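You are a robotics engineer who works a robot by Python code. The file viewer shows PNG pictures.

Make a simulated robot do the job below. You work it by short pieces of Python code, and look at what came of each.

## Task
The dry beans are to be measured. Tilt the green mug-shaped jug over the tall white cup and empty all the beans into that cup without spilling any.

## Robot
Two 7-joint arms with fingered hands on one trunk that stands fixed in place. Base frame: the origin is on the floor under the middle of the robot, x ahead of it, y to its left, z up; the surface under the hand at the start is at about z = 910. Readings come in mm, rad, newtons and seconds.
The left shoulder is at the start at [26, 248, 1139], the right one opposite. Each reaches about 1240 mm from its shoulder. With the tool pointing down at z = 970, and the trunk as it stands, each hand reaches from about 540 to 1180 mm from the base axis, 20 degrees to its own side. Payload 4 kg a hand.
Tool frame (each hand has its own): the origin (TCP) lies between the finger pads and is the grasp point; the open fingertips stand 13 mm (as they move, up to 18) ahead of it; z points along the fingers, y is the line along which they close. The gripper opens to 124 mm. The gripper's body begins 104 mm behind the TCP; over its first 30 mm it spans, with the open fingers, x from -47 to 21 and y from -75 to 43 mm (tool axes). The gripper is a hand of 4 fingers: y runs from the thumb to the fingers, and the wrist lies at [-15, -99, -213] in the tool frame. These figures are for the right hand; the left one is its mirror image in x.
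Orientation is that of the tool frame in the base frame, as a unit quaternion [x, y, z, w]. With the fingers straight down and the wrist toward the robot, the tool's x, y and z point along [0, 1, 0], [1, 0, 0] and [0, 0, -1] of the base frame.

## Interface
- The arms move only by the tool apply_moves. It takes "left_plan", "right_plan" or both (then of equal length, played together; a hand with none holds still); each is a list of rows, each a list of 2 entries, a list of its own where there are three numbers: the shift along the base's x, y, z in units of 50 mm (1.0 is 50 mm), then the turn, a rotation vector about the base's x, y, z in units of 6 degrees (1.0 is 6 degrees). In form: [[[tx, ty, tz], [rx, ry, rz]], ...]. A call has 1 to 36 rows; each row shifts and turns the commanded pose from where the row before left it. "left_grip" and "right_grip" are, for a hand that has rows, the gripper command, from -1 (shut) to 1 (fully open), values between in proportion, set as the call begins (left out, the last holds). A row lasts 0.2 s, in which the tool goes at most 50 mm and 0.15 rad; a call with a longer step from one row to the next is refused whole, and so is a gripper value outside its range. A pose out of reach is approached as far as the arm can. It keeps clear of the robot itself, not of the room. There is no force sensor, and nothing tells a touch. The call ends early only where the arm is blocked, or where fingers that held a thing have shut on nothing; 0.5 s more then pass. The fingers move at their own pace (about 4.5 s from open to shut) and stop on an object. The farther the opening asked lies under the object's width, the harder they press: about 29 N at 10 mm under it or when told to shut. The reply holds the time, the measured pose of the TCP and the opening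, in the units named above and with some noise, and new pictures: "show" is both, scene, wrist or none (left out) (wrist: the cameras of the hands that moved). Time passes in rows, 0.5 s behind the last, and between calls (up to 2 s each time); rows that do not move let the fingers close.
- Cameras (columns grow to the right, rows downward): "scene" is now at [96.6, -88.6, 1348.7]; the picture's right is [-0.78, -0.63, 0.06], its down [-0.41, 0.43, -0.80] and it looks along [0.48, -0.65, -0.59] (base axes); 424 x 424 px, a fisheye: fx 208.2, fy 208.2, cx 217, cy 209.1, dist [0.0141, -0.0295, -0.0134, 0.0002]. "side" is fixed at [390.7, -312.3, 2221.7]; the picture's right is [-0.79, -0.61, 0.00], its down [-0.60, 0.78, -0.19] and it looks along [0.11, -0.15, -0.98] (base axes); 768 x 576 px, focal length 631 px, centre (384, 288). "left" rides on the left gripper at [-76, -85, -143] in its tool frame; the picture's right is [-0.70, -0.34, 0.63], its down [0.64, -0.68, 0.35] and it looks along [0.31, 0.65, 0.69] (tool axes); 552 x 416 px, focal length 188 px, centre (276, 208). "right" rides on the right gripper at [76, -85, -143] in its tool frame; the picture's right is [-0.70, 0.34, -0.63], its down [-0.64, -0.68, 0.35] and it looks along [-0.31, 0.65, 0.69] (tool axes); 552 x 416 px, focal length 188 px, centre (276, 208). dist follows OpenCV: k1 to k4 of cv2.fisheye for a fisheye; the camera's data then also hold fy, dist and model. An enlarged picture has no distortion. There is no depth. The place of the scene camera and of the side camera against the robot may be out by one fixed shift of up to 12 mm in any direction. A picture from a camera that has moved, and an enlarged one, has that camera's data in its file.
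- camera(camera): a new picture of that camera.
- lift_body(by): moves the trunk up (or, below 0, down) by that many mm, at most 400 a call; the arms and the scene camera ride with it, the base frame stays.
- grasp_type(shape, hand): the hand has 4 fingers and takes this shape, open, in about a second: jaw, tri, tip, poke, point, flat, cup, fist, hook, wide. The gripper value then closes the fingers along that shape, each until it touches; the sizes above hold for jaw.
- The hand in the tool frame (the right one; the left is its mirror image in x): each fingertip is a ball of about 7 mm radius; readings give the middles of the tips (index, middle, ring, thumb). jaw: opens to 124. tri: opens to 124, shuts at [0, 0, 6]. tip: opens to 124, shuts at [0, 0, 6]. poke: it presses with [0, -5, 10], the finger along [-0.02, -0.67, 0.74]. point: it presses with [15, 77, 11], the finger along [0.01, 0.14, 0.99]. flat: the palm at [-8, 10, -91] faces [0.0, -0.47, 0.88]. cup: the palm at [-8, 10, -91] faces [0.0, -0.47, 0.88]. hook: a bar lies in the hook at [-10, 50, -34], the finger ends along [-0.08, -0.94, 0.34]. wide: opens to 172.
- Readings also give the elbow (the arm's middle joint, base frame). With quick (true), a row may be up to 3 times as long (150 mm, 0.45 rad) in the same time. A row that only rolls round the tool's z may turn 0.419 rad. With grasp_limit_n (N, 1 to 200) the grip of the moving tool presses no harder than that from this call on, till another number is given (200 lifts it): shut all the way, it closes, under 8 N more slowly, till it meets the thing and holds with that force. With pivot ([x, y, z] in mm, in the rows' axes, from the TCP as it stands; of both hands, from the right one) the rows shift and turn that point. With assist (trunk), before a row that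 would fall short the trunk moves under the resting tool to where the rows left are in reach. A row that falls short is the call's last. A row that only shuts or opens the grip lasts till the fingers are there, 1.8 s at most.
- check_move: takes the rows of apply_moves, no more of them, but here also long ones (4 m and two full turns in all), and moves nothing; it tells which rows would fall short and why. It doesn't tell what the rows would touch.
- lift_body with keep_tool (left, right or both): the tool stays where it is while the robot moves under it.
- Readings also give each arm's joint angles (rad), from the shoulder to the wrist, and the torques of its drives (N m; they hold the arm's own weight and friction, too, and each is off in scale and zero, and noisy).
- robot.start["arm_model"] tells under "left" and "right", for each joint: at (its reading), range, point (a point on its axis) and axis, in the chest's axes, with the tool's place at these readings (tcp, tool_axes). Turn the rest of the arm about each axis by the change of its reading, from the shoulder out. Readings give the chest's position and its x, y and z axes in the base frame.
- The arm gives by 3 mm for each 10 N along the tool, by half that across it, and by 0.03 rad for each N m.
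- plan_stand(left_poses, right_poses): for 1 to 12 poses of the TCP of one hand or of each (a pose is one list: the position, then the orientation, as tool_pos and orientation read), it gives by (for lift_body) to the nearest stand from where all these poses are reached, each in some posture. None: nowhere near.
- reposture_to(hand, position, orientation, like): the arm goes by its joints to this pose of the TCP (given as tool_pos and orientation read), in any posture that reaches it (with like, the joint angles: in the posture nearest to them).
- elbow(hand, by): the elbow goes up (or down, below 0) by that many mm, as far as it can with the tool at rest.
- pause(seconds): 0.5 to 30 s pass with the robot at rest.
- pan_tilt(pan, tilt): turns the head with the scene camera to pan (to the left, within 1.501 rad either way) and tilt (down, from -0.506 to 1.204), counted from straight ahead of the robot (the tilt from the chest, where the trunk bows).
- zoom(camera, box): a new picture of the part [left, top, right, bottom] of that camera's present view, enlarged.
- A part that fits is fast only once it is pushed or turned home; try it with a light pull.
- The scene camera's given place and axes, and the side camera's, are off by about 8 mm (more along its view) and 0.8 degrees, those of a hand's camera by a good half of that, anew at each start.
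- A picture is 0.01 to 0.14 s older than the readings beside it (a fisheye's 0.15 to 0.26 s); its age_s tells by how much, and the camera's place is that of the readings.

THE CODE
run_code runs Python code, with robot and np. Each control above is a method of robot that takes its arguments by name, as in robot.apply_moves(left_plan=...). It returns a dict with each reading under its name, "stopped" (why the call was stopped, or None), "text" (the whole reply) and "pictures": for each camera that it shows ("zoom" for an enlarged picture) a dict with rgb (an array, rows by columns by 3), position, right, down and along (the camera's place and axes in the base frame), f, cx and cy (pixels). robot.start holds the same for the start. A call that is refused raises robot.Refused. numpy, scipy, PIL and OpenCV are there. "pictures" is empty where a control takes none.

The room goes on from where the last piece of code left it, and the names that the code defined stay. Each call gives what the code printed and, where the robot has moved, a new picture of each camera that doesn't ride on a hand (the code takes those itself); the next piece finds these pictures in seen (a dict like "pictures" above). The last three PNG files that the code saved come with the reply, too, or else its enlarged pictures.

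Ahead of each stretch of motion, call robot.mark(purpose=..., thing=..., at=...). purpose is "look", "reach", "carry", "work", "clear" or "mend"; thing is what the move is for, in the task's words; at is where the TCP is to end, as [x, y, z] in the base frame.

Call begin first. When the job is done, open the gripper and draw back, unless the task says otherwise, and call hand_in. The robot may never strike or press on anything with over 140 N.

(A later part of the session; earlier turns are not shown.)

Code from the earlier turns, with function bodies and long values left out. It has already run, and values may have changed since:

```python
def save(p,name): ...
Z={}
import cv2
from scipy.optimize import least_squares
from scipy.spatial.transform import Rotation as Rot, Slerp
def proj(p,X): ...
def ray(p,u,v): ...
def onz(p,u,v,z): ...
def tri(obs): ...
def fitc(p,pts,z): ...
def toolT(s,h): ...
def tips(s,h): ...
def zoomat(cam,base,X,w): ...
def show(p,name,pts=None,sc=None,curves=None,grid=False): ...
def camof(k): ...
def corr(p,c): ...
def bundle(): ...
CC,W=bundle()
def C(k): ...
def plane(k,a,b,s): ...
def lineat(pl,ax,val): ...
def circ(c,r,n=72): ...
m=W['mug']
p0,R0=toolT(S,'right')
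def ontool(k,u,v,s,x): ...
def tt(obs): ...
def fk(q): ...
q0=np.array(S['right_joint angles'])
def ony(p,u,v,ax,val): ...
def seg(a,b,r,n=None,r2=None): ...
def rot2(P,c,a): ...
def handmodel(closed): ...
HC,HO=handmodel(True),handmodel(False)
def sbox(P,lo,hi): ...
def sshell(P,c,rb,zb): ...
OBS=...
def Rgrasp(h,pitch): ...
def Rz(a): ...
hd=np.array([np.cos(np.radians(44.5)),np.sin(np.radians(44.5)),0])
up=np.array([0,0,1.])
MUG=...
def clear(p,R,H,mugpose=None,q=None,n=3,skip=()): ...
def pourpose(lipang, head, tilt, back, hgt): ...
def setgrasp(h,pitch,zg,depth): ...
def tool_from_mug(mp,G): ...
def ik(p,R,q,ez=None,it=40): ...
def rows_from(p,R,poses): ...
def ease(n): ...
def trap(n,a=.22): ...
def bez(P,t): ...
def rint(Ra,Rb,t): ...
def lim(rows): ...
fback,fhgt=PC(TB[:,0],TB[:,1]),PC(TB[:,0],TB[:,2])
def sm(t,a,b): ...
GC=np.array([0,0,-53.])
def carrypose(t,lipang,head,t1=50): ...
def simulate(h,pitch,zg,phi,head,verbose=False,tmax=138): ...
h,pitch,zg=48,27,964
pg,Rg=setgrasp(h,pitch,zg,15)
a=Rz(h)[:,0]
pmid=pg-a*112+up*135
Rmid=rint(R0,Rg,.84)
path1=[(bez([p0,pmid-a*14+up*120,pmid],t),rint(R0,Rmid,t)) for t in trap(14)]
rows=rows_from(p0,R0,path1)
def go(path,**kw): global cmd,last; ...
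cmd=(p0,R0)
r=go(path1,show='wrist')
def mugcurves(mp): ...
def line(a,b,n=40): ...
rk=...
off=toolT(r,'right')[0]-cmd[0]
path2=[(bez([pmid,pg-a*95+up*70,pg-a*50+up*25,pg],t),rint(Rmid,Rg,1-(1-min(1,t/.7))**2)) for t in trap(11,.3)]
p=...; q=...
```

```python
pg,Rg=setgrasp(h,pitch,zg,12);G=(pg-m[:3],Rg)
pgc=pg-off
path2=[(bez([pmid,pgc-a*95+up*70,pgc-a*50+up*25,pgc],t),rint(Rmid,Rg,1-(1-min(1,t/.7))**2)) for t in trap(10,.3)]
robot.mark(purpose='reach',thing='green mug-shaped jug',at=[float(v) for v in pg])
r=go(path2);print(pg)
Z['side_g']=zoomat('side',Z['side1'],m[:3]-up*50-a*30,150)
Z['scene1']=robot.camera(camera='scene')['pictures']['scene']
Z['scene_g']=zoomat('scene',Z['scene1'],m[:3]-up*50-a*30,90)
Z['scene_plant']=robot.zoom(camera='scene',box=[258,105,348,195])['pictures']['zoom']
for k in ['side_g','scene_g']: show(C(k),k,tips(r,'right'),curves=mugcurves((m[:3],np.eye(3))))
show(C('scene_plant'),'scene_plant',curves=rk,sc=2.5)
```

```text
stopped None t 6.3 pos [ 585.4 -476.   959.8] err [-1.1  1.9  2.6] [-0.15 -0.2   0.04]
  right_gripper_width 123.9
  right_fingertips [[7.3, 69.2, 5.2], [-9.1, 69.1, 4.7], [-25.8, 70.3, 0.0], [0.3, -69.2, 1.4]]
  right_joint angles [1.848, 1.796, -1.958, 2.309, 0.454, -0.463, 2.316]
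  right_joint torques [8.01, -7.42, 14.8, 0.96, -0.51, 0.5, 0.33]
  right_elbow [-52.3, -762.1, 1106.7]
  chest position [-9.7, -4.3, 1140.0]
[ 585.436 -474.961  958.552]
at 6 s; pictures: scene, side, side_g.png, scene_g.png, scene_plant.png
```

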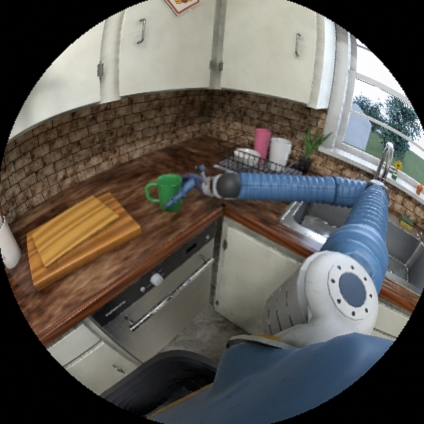

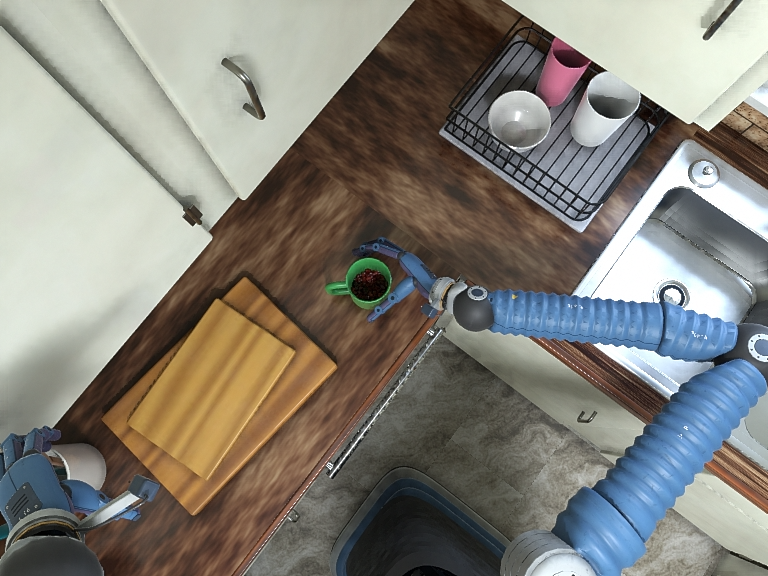

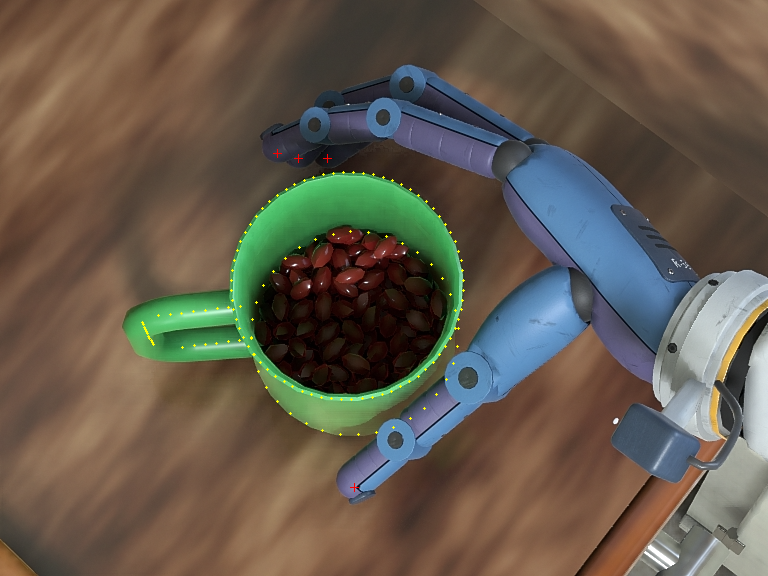

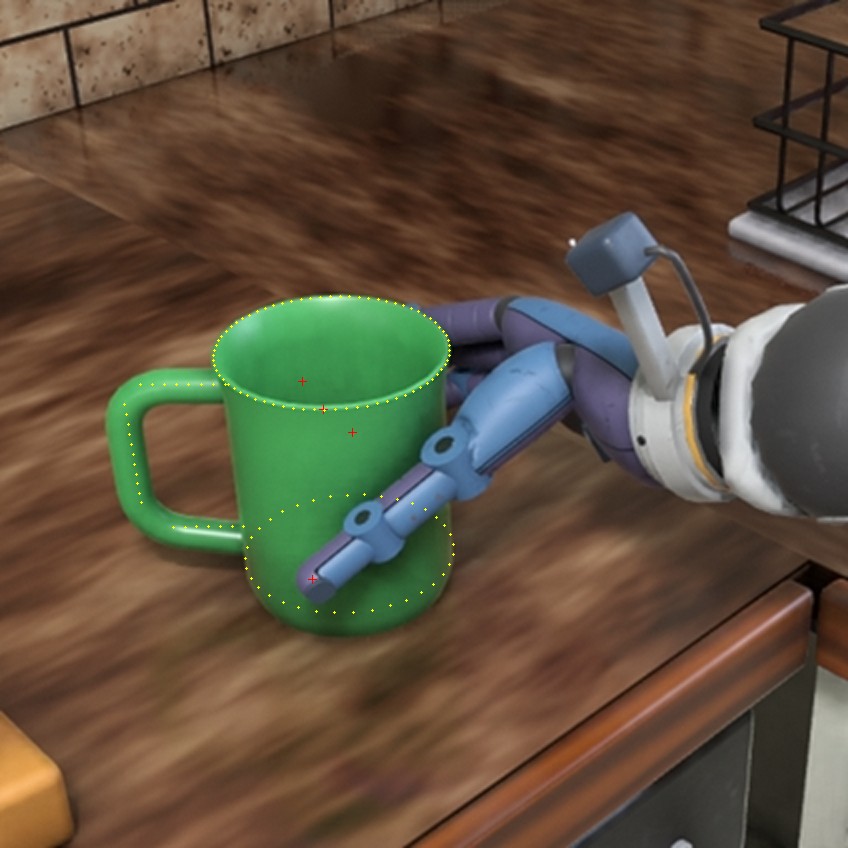

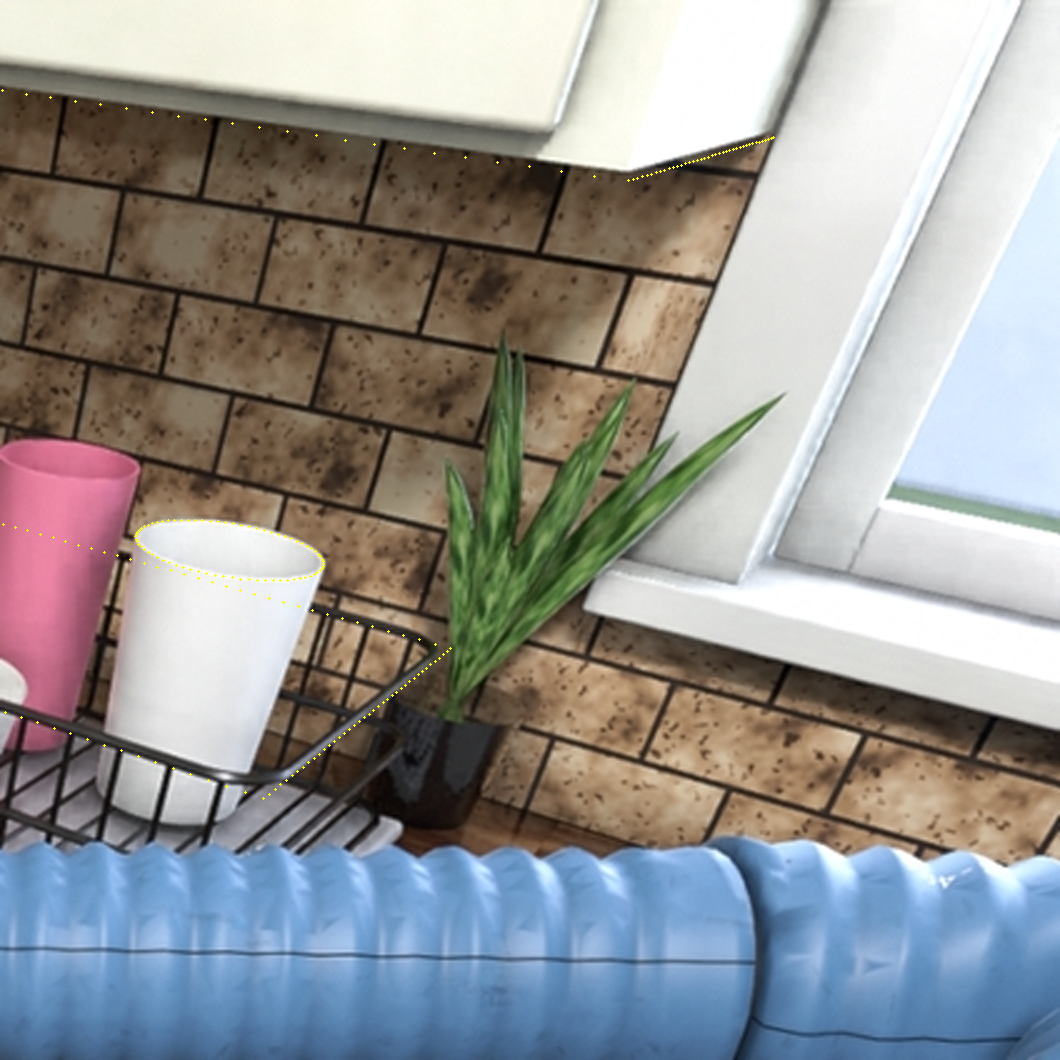

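```python
r=go([cmd,cmd],right_grip=-1)
print(r['text'])
Z['side_g']=zoomat('side',Z['side1'],m[:3]-up*50-a*30,150)
Z['scene_g']=zoomat('scene',Z['scene1'],m[:3]-up*50-a*30,90)
Z['right_g']=robot.camera(camera='right')['pictures']['right']
for k in ['side_g','scene_g','right_g']: show(C(k),k,tips(r,'right'),curves=mugcurves((m[:3],np.eye(3))))
```

```text
stopped None t 9.1 pos [ 584.6 -475.9  960.8] err [-1.9  2.   3.6] [-0.35 -0.23 -0.1 ]
  right_gripper_width 84.2
  right_fingertips [[8.6, 45.5, 6.2], [-9.0, 48.3, 4.9], [-26.6, 47.4, 1.2], [-0.1, -59.3, 1.9]]
  right_joint angles [1.848, 1.796, -1.958, 2.311, 0.45, -0.463, 2.316]
  right_joint torques [6.65, -7.0, 13.57, 0.29, -0.46, 0.14, 0.33]
  right_elbow [-49.5, -764.5, 1111.3]
  chest position [-9.9, -4.0, 1140.0]
time_s: 9.1
left_tool_pos: [631.9, -26.1, 1430.5]
left_orientation: [0.707, 0.707, 0.0, -0.001]
left_gripper_width: 123.8
left_shape: jaw
left_fingertips: [[-7.7, 69.5, 4.9], [9.3, 69.8, 5.1], [25.1, 70.5, 0.1], [-0.1, -68.6, 0.4]]
left_joint angles: [2.087, 0.321, -1.07, 1.571, 1.353, -1.995, 1.154]
left_joint torques: [43.57, -0.22, 11.83, -3.83, -0.82, 0.6, 0.06]
left_elbow: [478.7, 381.0, 1366.2]
right_tool_pos: [584.6, -475.9, 960.8]
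right_orientation: [0.779, 0.348, 0.478, -0.209]
right_gripper_width: 84.2
right_shape: jaw
right_fingertips: [[8.6, 45.5, 6.2], [-9.0, 48.3, 4.9], [-26.6, 47.4, 1.2], [-0.1, -59.3, 1.9]]
right_joint angles: [1.848, 1.796, -1.958, 2.311, 0.45, -0.463, 2.316]
right_joint torques: [6.65, -7.0, 13.57, 0.29, -0.46, 0.14, 0.33]
right_elbow: [-49.5, -764.5, 1111.3]
right joints allow a turn about the tool's z of: [2.094, -0.873]
trunk travel left (down, up): [-298.0, 180.0]
chest position: [-9.9, -4.0, 1140.0]
chest axes: [[0.9967, 0.0003, -0.0817], [0.0, 1.0, 0.0033], [0.0817, -0.0033, 0.9967]]
head pan, tilt: [-0.894, 0.583]
at 9 s; pictures: scene, side, side_g.png, scene_g.png, right_g.png
```

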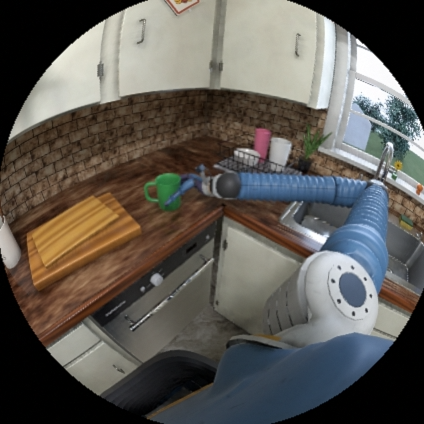

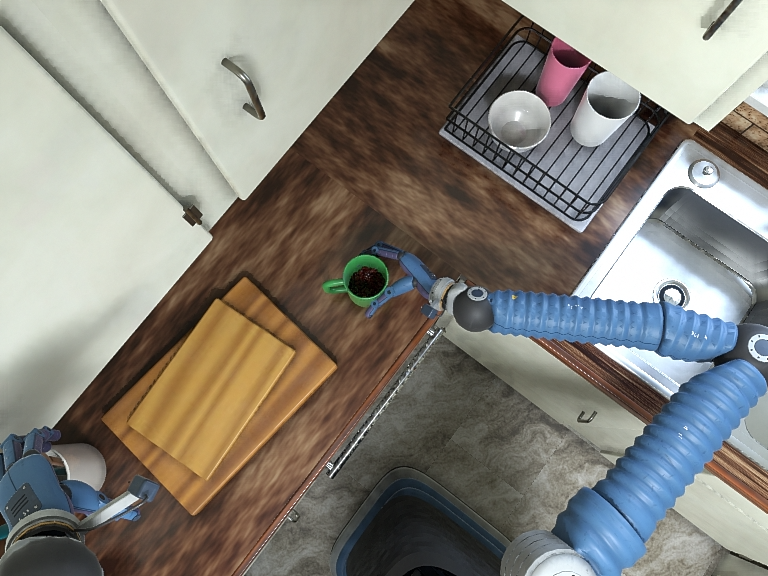

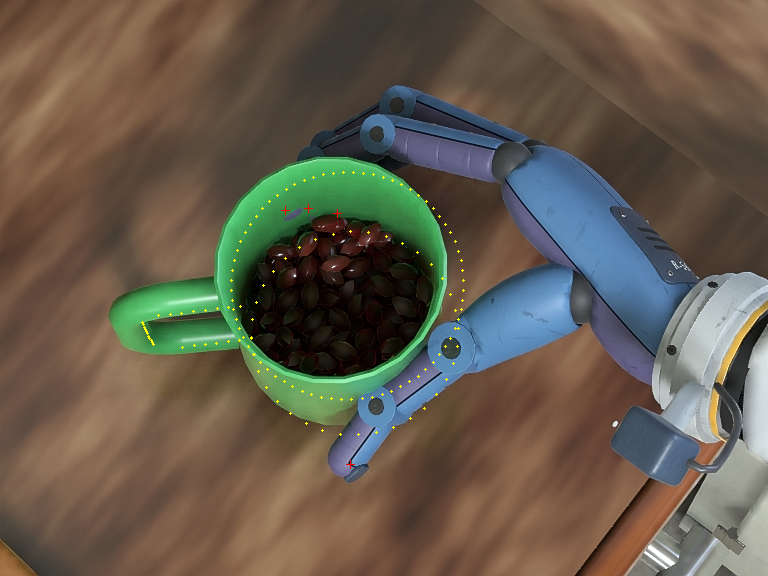

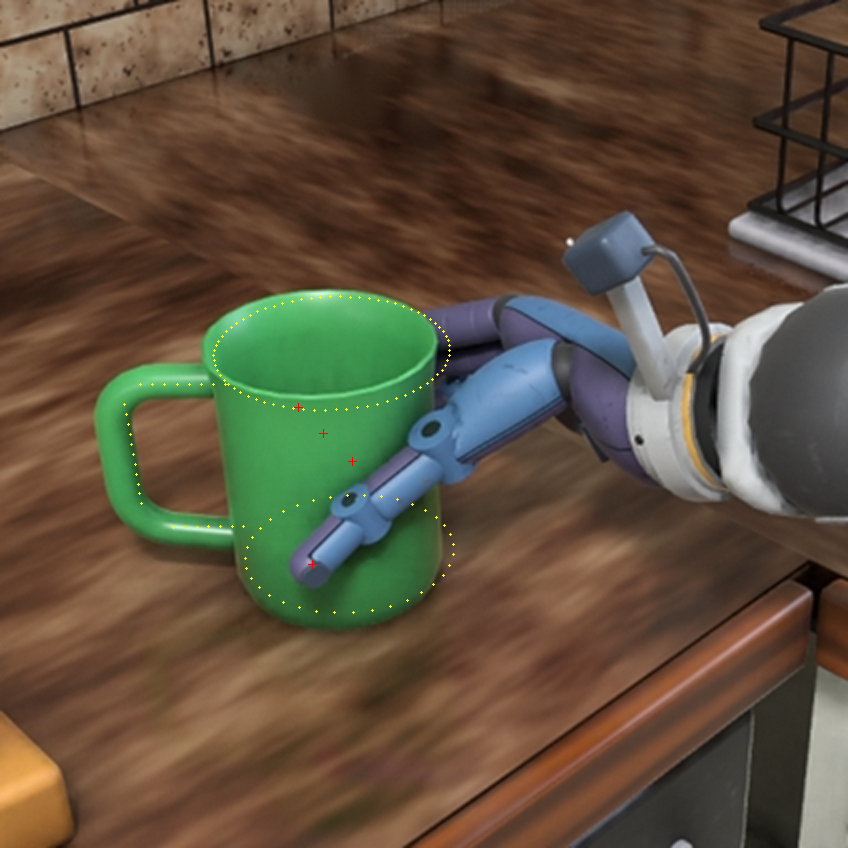

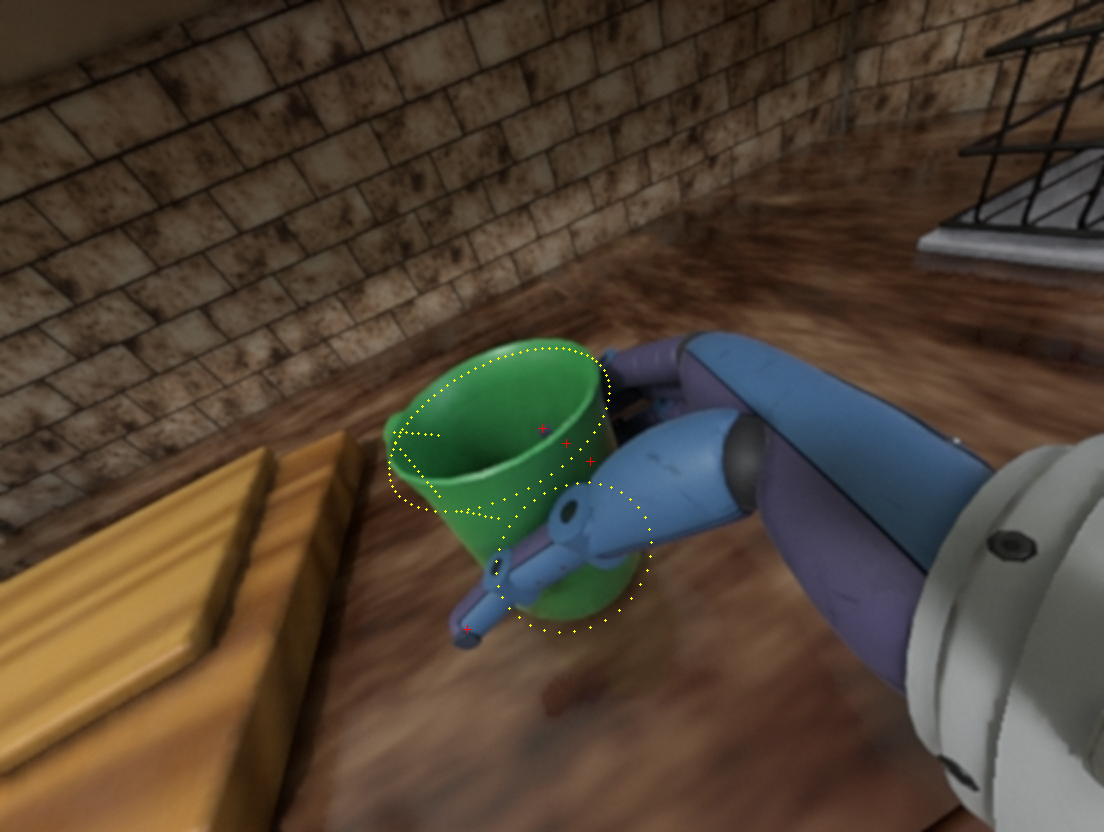

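```python
def edgepts(p,n=150):
    im=p['rgb'].astype(np.float32);R_,G_,B_=im[...,0],im[...,1],im[...,2]
    g=((G_-np.maximum(R_,B_))>0.12*G_+4).astype(np.uint8)
    k,lab,st,_=cv2.connectedComponentsWithStats(g)
    g=np.isin(lab,[i for i in range(1,k) if st[i,4]>150]).astype(np.uint8)
    hand=cv2.dilate(cv2.morphologyEx(((B_>G_*1.05+3)&(B_>R_)).astype(np.uint8),cv2.MORPH_OPEN,np.ones((3,3))),np.ones((11,11)))
    cs,_=cv2.findContours(g,cv2.RETR_EXTERNAL,cv2.CHAIN_APPROX_NONE)
    P=np.vstack([c[:,0] for c in cs]);H,W_=g.shape
    P=P[(hand[P[:,1],P[:,0]]==0)&(P.min(1)>1)&(P[:,0]<W_-2)&(P[:,1]<H-2)]
    return P[::max(1,len(P)//n)]+.5
SH=np.array([44.4,41.3,42.5,110,12,80.5,15,82,14,6.8])
def mugsdf(X,s):
    r=np.hypot(X[...,0],X[...,1]);z=X[...,2]
    rr=np.interp(z,[-95,-14,-6,0],[s[2],s[1],s[1]+.3*(s[0]-s[1]),s[0]])
    a_,b_=r-rr+s[4],-z-s[3]+s[4]
    d=np.hypot(np.maximum(a_,0),np.maximum(b_,0))+np.minimum(np.maximum(a_,b_),0)-s[4]
    d=np.hypot(np.maximum(d,0),np.maximum(z,0))+np.minimum(np.maximum(d,z),0)
    u=X@hd;w=X@np.cross(up,hd);a_=u-s[5]+s[8];b_=np.abs(z+(s[6]+s[7])/2)-(s[7]-s[6])/2+s[8]
    e=np.hypot(np.maximum(a_,0),np.maximum(b_,0))+np.minimum(np.maximum(a_,b_),0)-s[8]
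    return np.minimum(d,np.sqrt(e**2+w**2+np.maximum(30-u,0)**2)-s[9])
def silres(rays,mp,s):
    out=[]
    for o,D in rays:
        o2=(o-mp[0])@mp[1];D2=D@mp[1];t0=D2@(np.array([0,0,-50])-o2)
        T=t0[:,None]+np.linspace(-100,100,51);f=mugsdf(o2+T[...,None]*D2[:,None],s)
        T=T[np.arange(len(T)),f.argmin(1)][:,None]+np.linspace(-4,4,33)
        out.append(mugsdf(o2+T[...,None]*D2[:,None],s).min(1))
    return np.concatenate(out)
def fitmug(keys,mp,shape=False,gate=18):
    global SH
    rays=[]
    for k in keys:
        p=C(k);D=np.array([ray(p,u,v) for u,v in edgepts(p)]);D=D[np.abs(silres([(p['position'],D)],mp,SH))<gate];rays.append((p['position'],D))
    def mk(x): return mp[0]+x[:3],Rot.from_rotvec(np.radians(x[3:6])).as_matrix()@mp[1]
    x=np.zeros(16 if shape else 6)
    for fs in (4,.7):
        f=lambda y:np.r_[silres(rays,mk(y-10),SH+(y[6:]-10 if shape else 0)),(y-10)*.02,(y[3:5]-10)*(3 if shape else 0)]
        R=least_squares(f,x+10,loss='cauchy',f_scale=fs,diff_step=1e-2);x=R.x-10
    if shape: SH=SH+x[6:];print('shape',SH.round(1))
    print('shift',x[:3].round(1),'turn',x[3:6].round(1),'med res',np.median(np.abs(R.fun)).round(2),[len(d) for o,d in rays])
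    return mk(x)
mp0=fitmug(['side_mug','scene_mug','right_b','right1z'],(m[:3],np.eye(3)),True)
Z['right_gz']=zoomat('right',Z['right_g'],m[:3]-up*45,240)
mp1=fitmug(['side_g','scene_g','right_gz'],mp0)
def inhand(mp,r):
    p,R=toolT(r,'right');return R.T@(mp[0]-p),R.T@mp[1]
IH1=inhand(mp1,r);print(IH1);rgrasp=r;cmdgrasp=cmd
for k in ['side_g','scene_g','right_gz']: show(C(k),k,tips(r,'right'),curves=mugcurves(mp1))
```

```text
shape [ 44.7  41.9  41.4 119.7  24.1  82.5  16.2  85.9  21.1   6.4]
shift [-0.2  0.7 -0. ] turn [ 0.   0.1 -1.3] med res 0.23 [164, 171, 154, 225]
shift [ 8.9 -1.5  0.3] turn [0.9 0.9 1.5] med res 0.32 [176, 224, 158]
(array([ 48.989,   7.391, -29.895]), array([[ 0.287,  0.355,  0.89 ],
       [ 0.738, -0.674,  0.031],
       [ 0.611,  0.648, -0.456]]))
at 9 s; pictures: side_g.png, scene_g.png, right_gz.png
```

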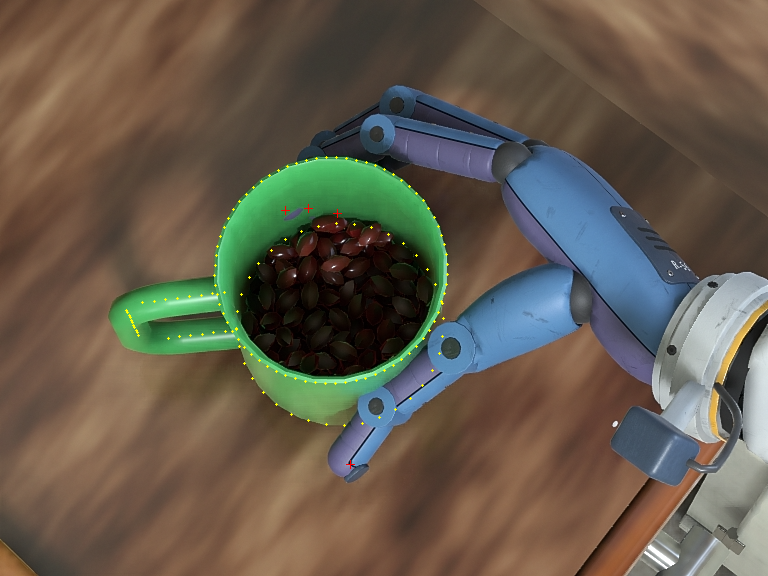

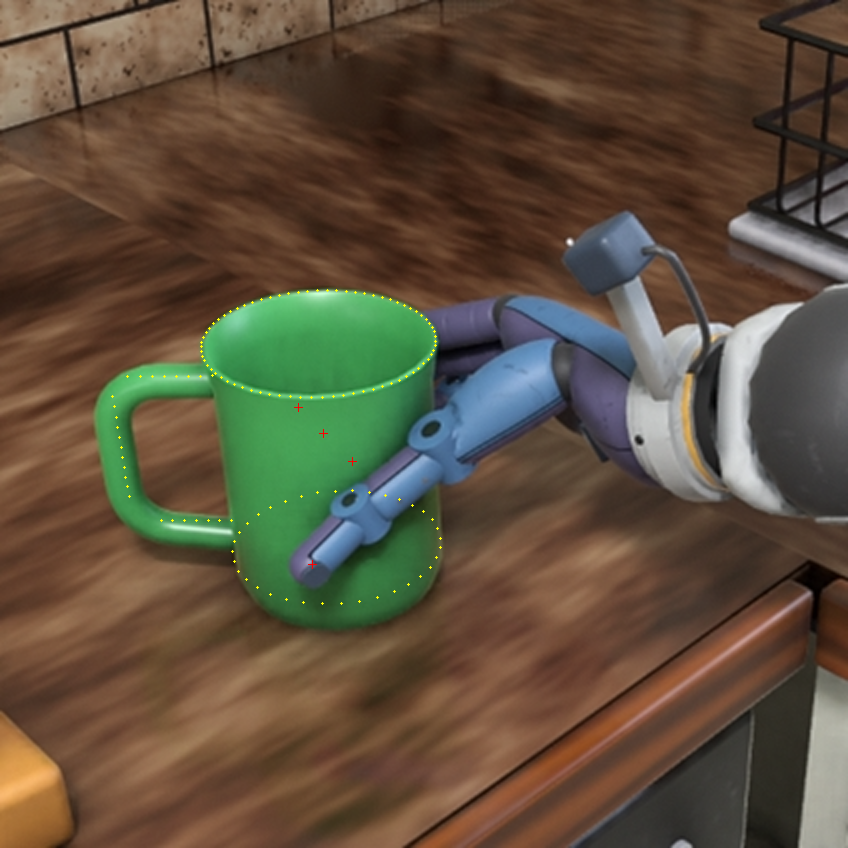

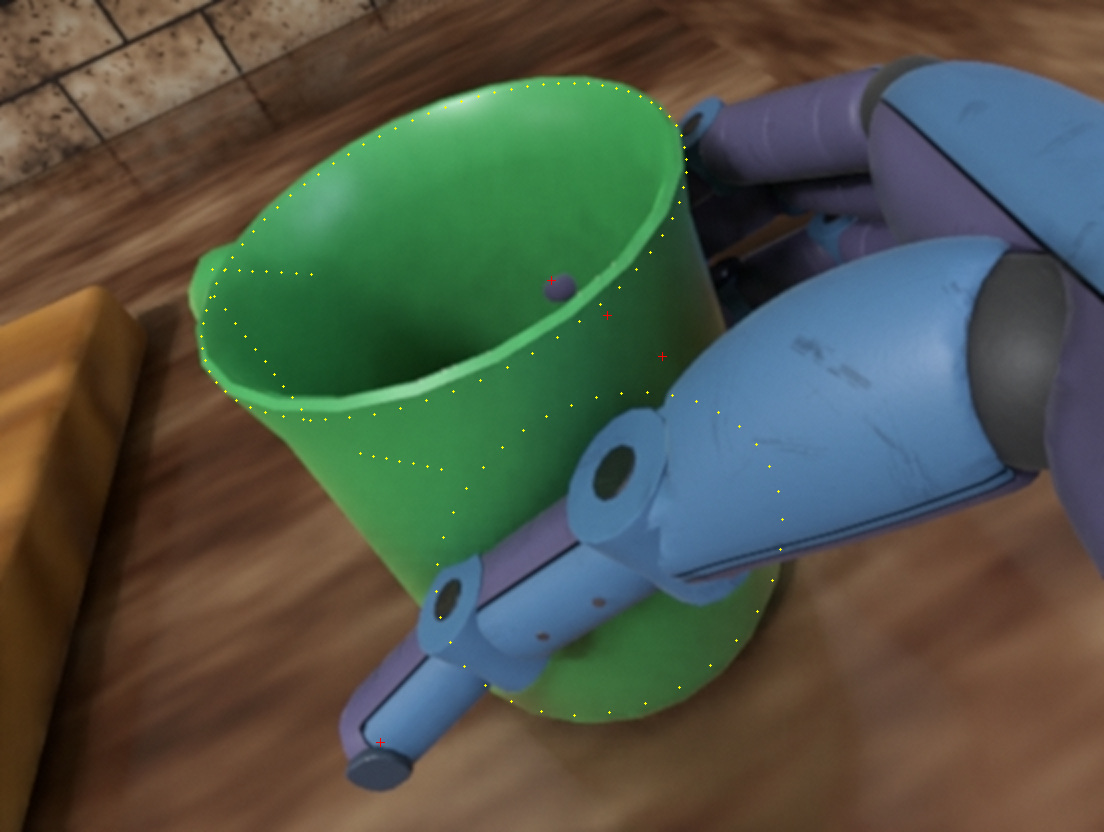

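```python
robot.mark(purpose='carry',thing='green mug-shaped jug',at=[325,-1065,1135])
pc=cmd[0].copy()
r=go([(bez([pc,pc+[0,0,25],pc+[-4,-10,45]],t),Rg) for t in trap(4,.4)])
def measure(tag,IH,keys=('side','scene','right'),extra=()):
    p,R=toolT(last,'right');mp=(p+R@IH[0],R@IH[1]);c=mp[0]+mp[1]@[0,0,-45]
    ks=[]
    for cam,w in [('side',170),('scene',80),('right',260)]:
        if cam in keys:
            b=robot.camera(camera=cam)['pictures'][cam];Z[cam+'_full_'+tag]=b
            Z[cam+'_'+tag]=zoomat(cam,b,c,w);ks.append(cam+'_'+tag)
    mp=fitmug(ks,mp,gate=12)
    for k in ks: show(C(k),k,curves=mugcurves(mp)+list(extra))
    return mp,inhand(mp,last)
mp2,IH2=measure('lift',IH1)
```

```text
stopped None t 10.4 pos [ 582.9 -486.3 1004.7] err [0.4 1.6 2.5] [-0.12 -0.12 -0.08]
  right_gripper_width 84.2
  right_fingertips [[7.9, 45.9, 5.7], [-9.0, 48.3, 4.9], [-24.9, 46.8, 0.9], [0.0, -58.8, 2.5]]
  right_joint angles [1.838, 1.822, -1.84, 2.316, 0.682, -0.492, 2.136]
  right_joint torques [8.42, -7.35, 16.27, 1.23, -0.62, 1.18, 0.38]
  right_elbow [-64.5, -760.2, 1109.8]
  chest position [-9.2, -4.7, 1141.0]
shift [-1.9  0.5  0.4] turn [-0.5  0.3 -0.5] med res 0.22 [164, 172, 197]
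at 10 s; pictures: scene, side, side_lift.png, scene_lift.png, right_lift.png
```

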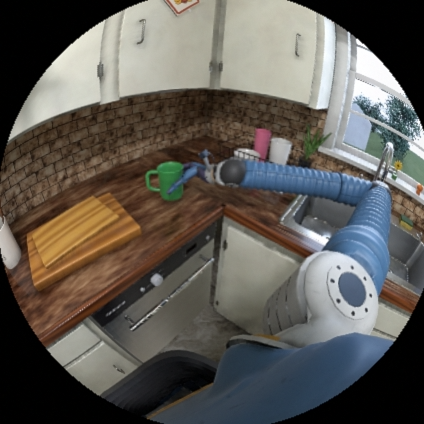

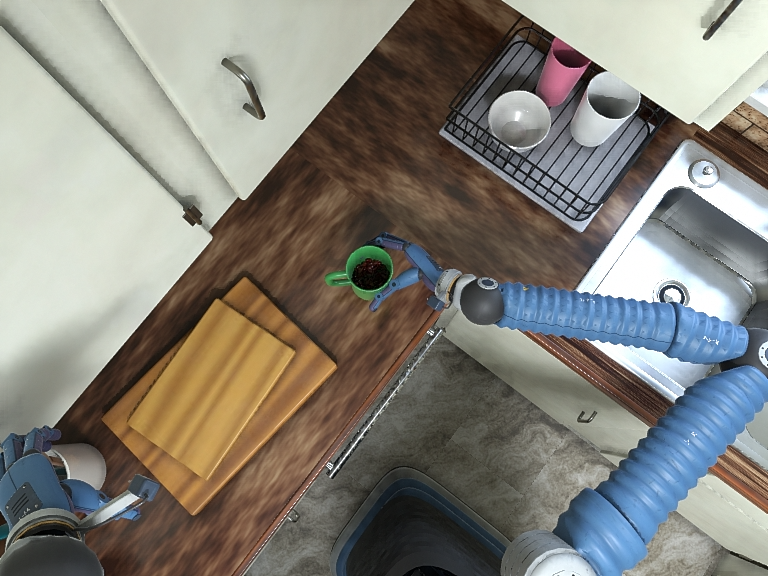

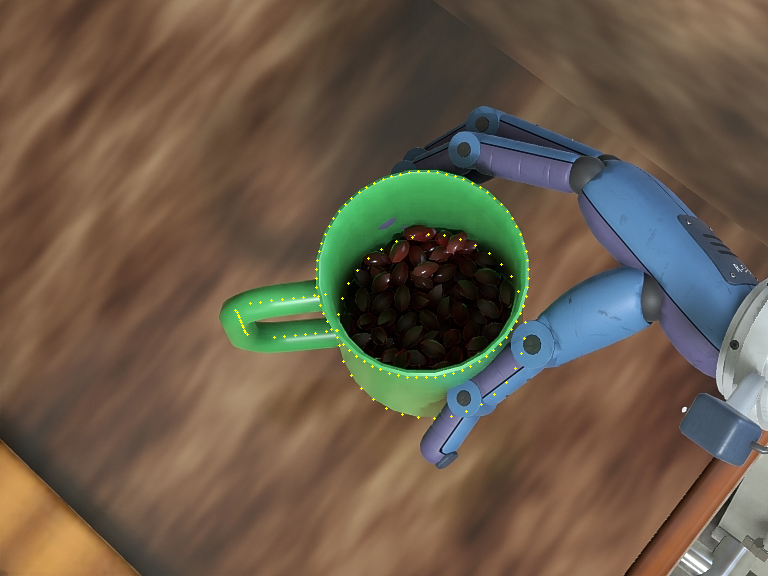

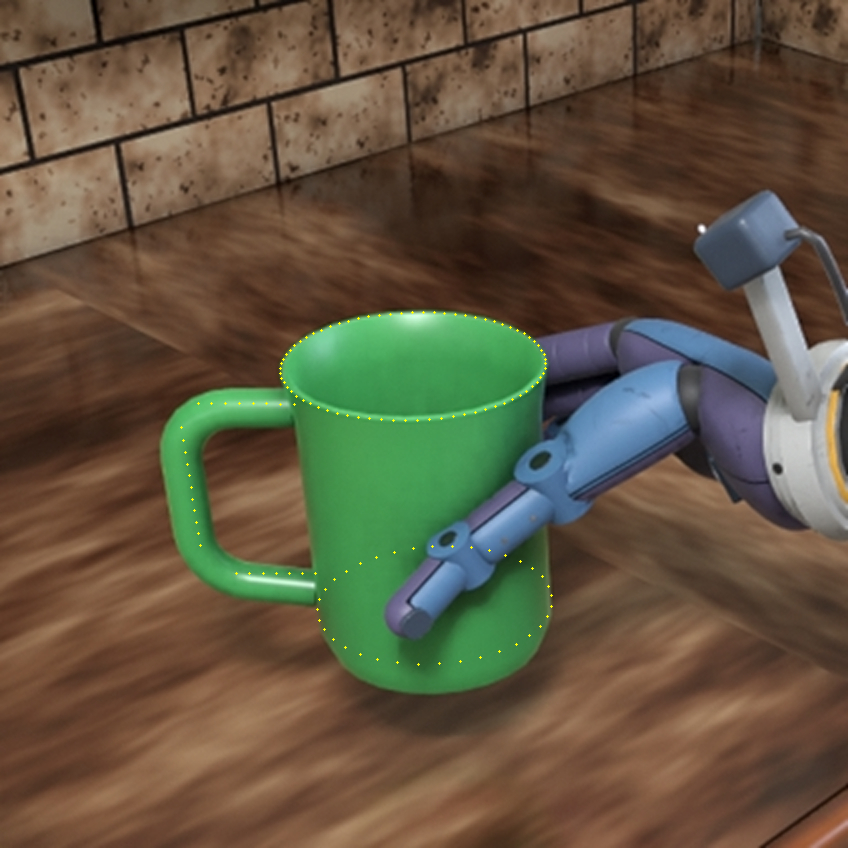

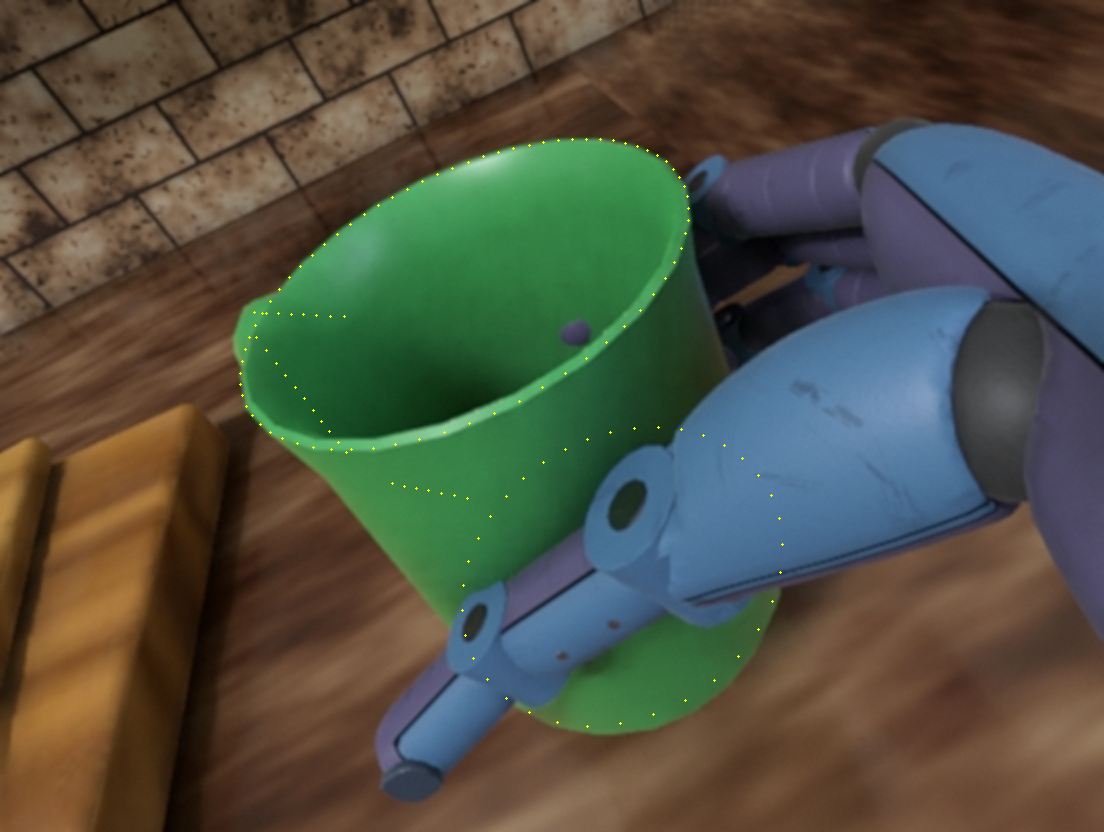

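```python
J=np.array([[6,-24,-115],[3,-36,-61],[1,-46,-22],[0,-59,2.5]],float)
HC['thumb']=np.vstack([seg(J[0],J[1],16),seg(J[1],J[2],13,r2=12),seg(J[2],J[3],9,r2=8.5)])
MUG['mug']=np.vstack([MUG['mug'],np.c_[circ([0,0,-114],33,24),np.zeros(24)]])
MUG['handle']=np.vstack([seg(hd*42-up*16,hd*68-up*16,7),seg(hd*68-up*16,hd*82-up*30,7),seg(hd*82.5-up*30,hd*82.5-up*72,7),seg(hd*42-up*86,hd*72-up*86,7)])
OBS['cabR']=lambda P:sbox(P,[255,-1240,1286],[1070,-936,2200])
pp=C('scene_plant')
print('pot front',onz(pp,425/2.5,828/2.5,908),'pot side cam',onz(C('side_rack1'),1025/1.5,420/1.5,912))
root=ony(pp,455/2.5,715/2.5,1,-1200);print(root)
leafpx=[(447,458),(504,335),(520,350),(635,378),(677,432),(785,394)]
for u,v in leafpx: print([ (ony(pp,u/2.5,v/2.5,1,y).round(),round(np.linalg.norm(ony(pp,u/2.5,v/2.5,1,y)-root))) for y in(-1200,-1100)])
def tool_of(mp,IH): R=mp[1]@IH[1].T;return mp[0]-R@IH[0],R
lipang,head=102,0
def mugpose(c,yaw,tl):
    d=Rz(lipang+yaw)[:,0];Rm=Rot.from_rotvec(np.cross(up,d)*np.radians(tl)).as_matrix()@Rz(yaw);return c-Rm@GC,Rm
cs=mp2[0]+mp2[1]@GC;cA=np.array([405,-840,1150.]);yA=-80
mA=mugpose(cA,yA,4);tA=tool_of(mA,IH2);ps,Rs=toolT(last,'right')
pathA=[(bez([cmd[0],cmd[0]+[-15,-45,95],tA[0]+[60,150,0],tA[0]],t),rint(cmd[1],tA[1],t)) for t in trap(17,.28)]
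def report(path,IH,every=1,n=3):
    q=np.array(last['right_joint angles'])
    for i,(p,R) in enumerate(path):
        q=ik(p,R,q);mp=(p+R@IH[0],R@IH[1])
        if i%every==0 or i==len(path)-1:print(p.round(),'tilt %.0f'%np.degrees(np.arccos(min(1,mp[1][2,2]))),q.round(2),fk(q)[2][3].round(),clear(p,R,HC,mp,q,n))
report(pathA,IH2,2);print(lim(rows_from(*cmd,pathA)))
def handcam(p,R):
    b=Z['right0'];q=dict(b);q['position']=p+R@(R0.T@(b['position']-p0))
    for k in('right','down','along'):q[k]=R@R0.T@b[k]
    return corr(q,CC['right'])
hc=handcam(*tA);hc['rgb']=Z['right_full_lift']['rgb']
show(hc,'predA',curves=[circ(W['cup'][:3],52)]+[line(root,ony(pp,u/2.5,v/2.5,1,-1160)) for u,v in leafpx])
report([tool_of(pourpose(lipang,head,t,fback(t),fhgt(t)),IH2) for t in (50,65,80,90,100,120,140)],IH2,n=5)
```

```text
pot front [  288.077 -1183.145   908.   ] pot side cam [  271.911 -1193.579   912.   ]
[  297.696 -1200.      976.126]
[(array([  352., -1200.,  1119.]), 152), (array([  328., -1100.,  1141.]), 195)]
[(array([  343., -1200.,  1187.]), 216), (array([  320., -1100.,  1203.]), 249)]
[(array([  332., -1200.,  1181.]), 208), (array([  310., -1100.,  1198.]), 244)]
[(array([  270., -1200.,  1178.]), 204), (array([  253., -1100.,  1196.]), 245)]
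[(array([  239., -1200.,  1157.]), 190), (array([  225., -1100.,  1176.]), 235)]
[(array([  197., -1200.,  1184.]), 231), (array([  187., -1100.,  1201.]), 270)]
[ 582. -490. 1006.] tilt 2 [ 1.84  1.82 -1.85  2.31  0.67 -0.49  2.15] [ -64. -761. 1111.] [(39, 'mug', 'counterF'), (61, 'handle', 'counterF'), (65, 'fingers', 'counterF')]
[ 576. -505. 1030.] tilt 2 [ 1.88  1.84 -1.82  2.35  0.63 -0.65  2.24] [ -74. -759. 1105.] [(63, 'mug', 'counterF'), (78, 'upper', 'faucet'), (84, 'handle', 'counterF')]
[ 559. -539. 1063.] tilt 2 [ 1.93  1.88 -1.77  2.4   0.6  -0.87  2.32] [ -90. -755. 1098.] [(82, 'upper', 'faucet'), (90, 'fore', 'faucet'), (97, 'mug', 'counterF')]
[ 535. -584. 1092.] tilt 2 [ 1.95  1.91 -1.7   2.43  0.59 -1.08  2.37] [-107. -750. 1092.] [(87, 'upper', 'faucet'), (95, 'fore', 'faucet'), (117, 'upper', 'counterR')]
[ 507. -639. 1114.] tilt 2 [ 1.97  1.95 -1.65  2.43  0.58 -1.26  2.4 ] [-123. -745. 1086.] [(92, 'upper', 'faucet'), (100, 'fore', 'faucet'), (111, 'upper', 'counterR')]
[ 476. -699. 1131.] tilt 3 [ 1.97  1.98 -1.6   2.41  0.54 -1.42  2.42] [-137. -740. 1083.] [(97, 'upper', 'faucet'), (105, 'fore', 'faucet'), (108, 'upper', 'counterR')]
[ 445. -764. 1141.] tilt 3 [ 1.97  2.   -1.58  2.35  0.49 -1.54  2.44] [-146. -737. 1082.] [(79, 'mug', 'rack'), (92, 'fingers', 'rack'), (94, 'handle', 'rack')]
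[ 420. -819. 1144.] tilt 4 [ 1.96  2.   -1.57  2.29  0.43 -1.63  2.46] [-149. -736. 1083.] [(56, 'mug', 'rack'), (73, 'handle', 'rack'), (83, 'fingers', 'rack')]
[ 412. -840. 1145.] tilt 4 [ 1.95  2.   -1.57  2.26  0.41 -1.66  2.47] [-148. -736. 1084.] [(54, 'mug', 'rack'), (74, 'handle', 'rack'), (84, 'fingers', 'rack')]
(np.float64(36.249394930788455), np.float64(0.10292215689767416))
[  316. -1059.  1134.] tilt 50 [ 1.52  1.92 -1.35  1.8   0.21 -1.78  1.88] [-116. -749. 1166.] [(21, 'thumb', 'cup'), (37, 'mug', 'cup'), (44, 'mug', 'rack'), (44, 'palm', 'cabR'), (48, 'fingers', 'cabR')]
[  323. -1059.  1134.] tilt 65 [ 1.43  1.88 -1.31  1.77  0.14 -1.82  1.67] [ -93. -754. 1175.] [(22, 'thumb', 'cup'), (31, 'mug', 'cup'), (40, 'handle', 'cup'), (43, 'palm', 'cabR'), (49, 'fingers', 'cabR')]
[  332. -1059.  1135.] tilt 80 [ 1.35  1.84 -1.27  1.74  0.07 -1.83  1.44] [ -71. -759. 1180.] [(24, 'mug', 'cup'), (25, 'thumb', 'cup'), (30, 'handle', 'cup'), (44, 'palm', 'cabR'), (50, 'fingers', 'cabR')]
[  340. -1059.  1136.] tilt 90 [ 1.3   1.82 -1.25  1.71  0.01 -1.83  1.29] [ -56. -761. 1181.] [(20, 'mug', 'cup'), (23, 'handle', 'cup'), (25, 'thumb', 'cup'), (46, 'palm', 'cabR'), (51, 'fingers', 'cabR')]
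[  348. -1059.  1138.] tilt 100 [ 1.25  1.79 -1.22  1.7  -0.04 -1.82  1.14] [ -43. -763. 1181.] [(19, 'handle', 'cup'), (19, 'mug', 'cup'), (26, 'thumb', 'cup'), (48, 'palm', 'cabR'), (52, 'fingers', 'cabR')]
[  368. -1059.  1147.] tilt 120 [ 1.17  1.75 -1.18  1.66 -0.15 -1.78  0.82] [ -20. -766. 1178.] [(16, 'handle', 'cup'), (24, 'mug', 'cup'), (30, 'thumb', 'cup'), (32, 'cam', 'rack'), (39, 'cam', 'bowl')]
[  393. -1059.  1154.] tilt 140 [ 1.1   1.72 -1.15  1.63 -0.23 -1.7   0.52] [  -3. -768. 1174.] [(17, 'cam', 'bowl'), (17, 'handle', 'cup'), (23, 'mug', 'cup'), (25, 'cam', 'rack'), (38, 'thumb', 'cup')]
at 10 s; pictures: predA.png
```

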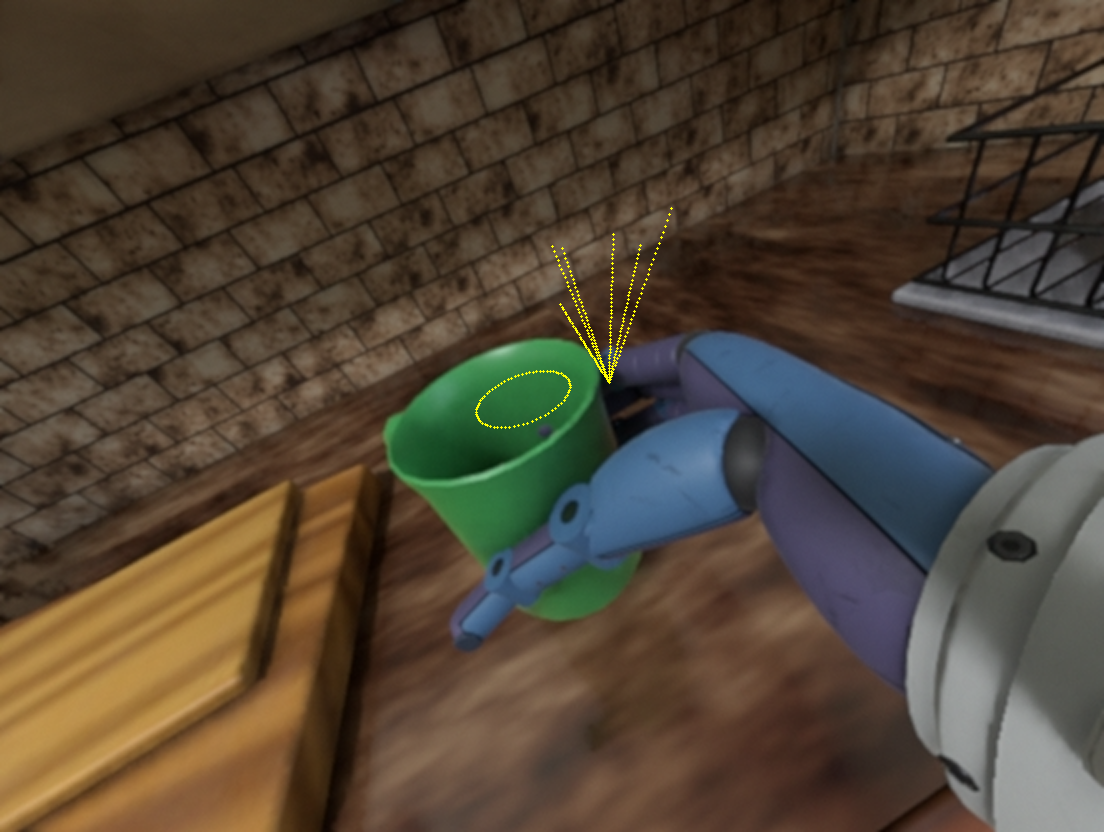

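```python
cA=np.array([392,-820,1156.]);yA=-72
mA=mugpose(cA,yA,6);tA=tool_of(mA,IH2)
pathA=[(bez([cmd[0],cmd[0]+[-18,-45,95],tA[0]+[60,130,-4],tA[0]],t),rint(cmd[1],tA[1],t)) for t in trap(16,.28)]
r=go(pathA)
mp3,IH3=measure('A',IH2,keys=('side','right'))
Z['right_plant']=zoomat('right',Z['right_full_A'],np.array([310,-1170,1120]),150)
show(C('right_plant'),'right_plant',pts=np.array([ony(pp,u/2.5,v/2.5,1,-1200) for u,v in leafpx]),curves=[circ(W['cup'][:3],52),circ(W['pink'][:3],42)]+[np.array([ony(pp,u/2.5,v/2.5,1,y) for y in range(-1240,-1079,10)]) for u,v in leafpx])
show(C('right_full_A'),'right_full_A',curves=rk)
```

```text
stopped None t 14.1 pos [ 396.9 -818.3 1154.4] err [-1.5  0.7  3.8] [-0.03 -0.05 -0.06]
  right_gripper_width 84.7
  right_fingertips [[7.9, 45.9, 5.7], [-9.0, 48.3, 4.9], [-26.9, 47.0, 1.3], [0.0, -57.6, 2.7]]
  right_joint angles [1.936, 2.073, -1.501, 2.327, 0.482, -1.552, 2.36]
  right_joint torques [-3.31, -12.2, 15.95, -1.31, -1.64, 0.61, 0.39]
  right_elbow [-182.4, -724.1, 1079.6]
  chest position [-10.7, -4.6, 1143.0]
shift [ 1.2 -4.4  0.7] turn [1.5 0.8 0.4] med res 0.47 [160, 109]
at 14 s; pictures: scene, side, right_A.png, right_plant.png, right_full_A.png
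```

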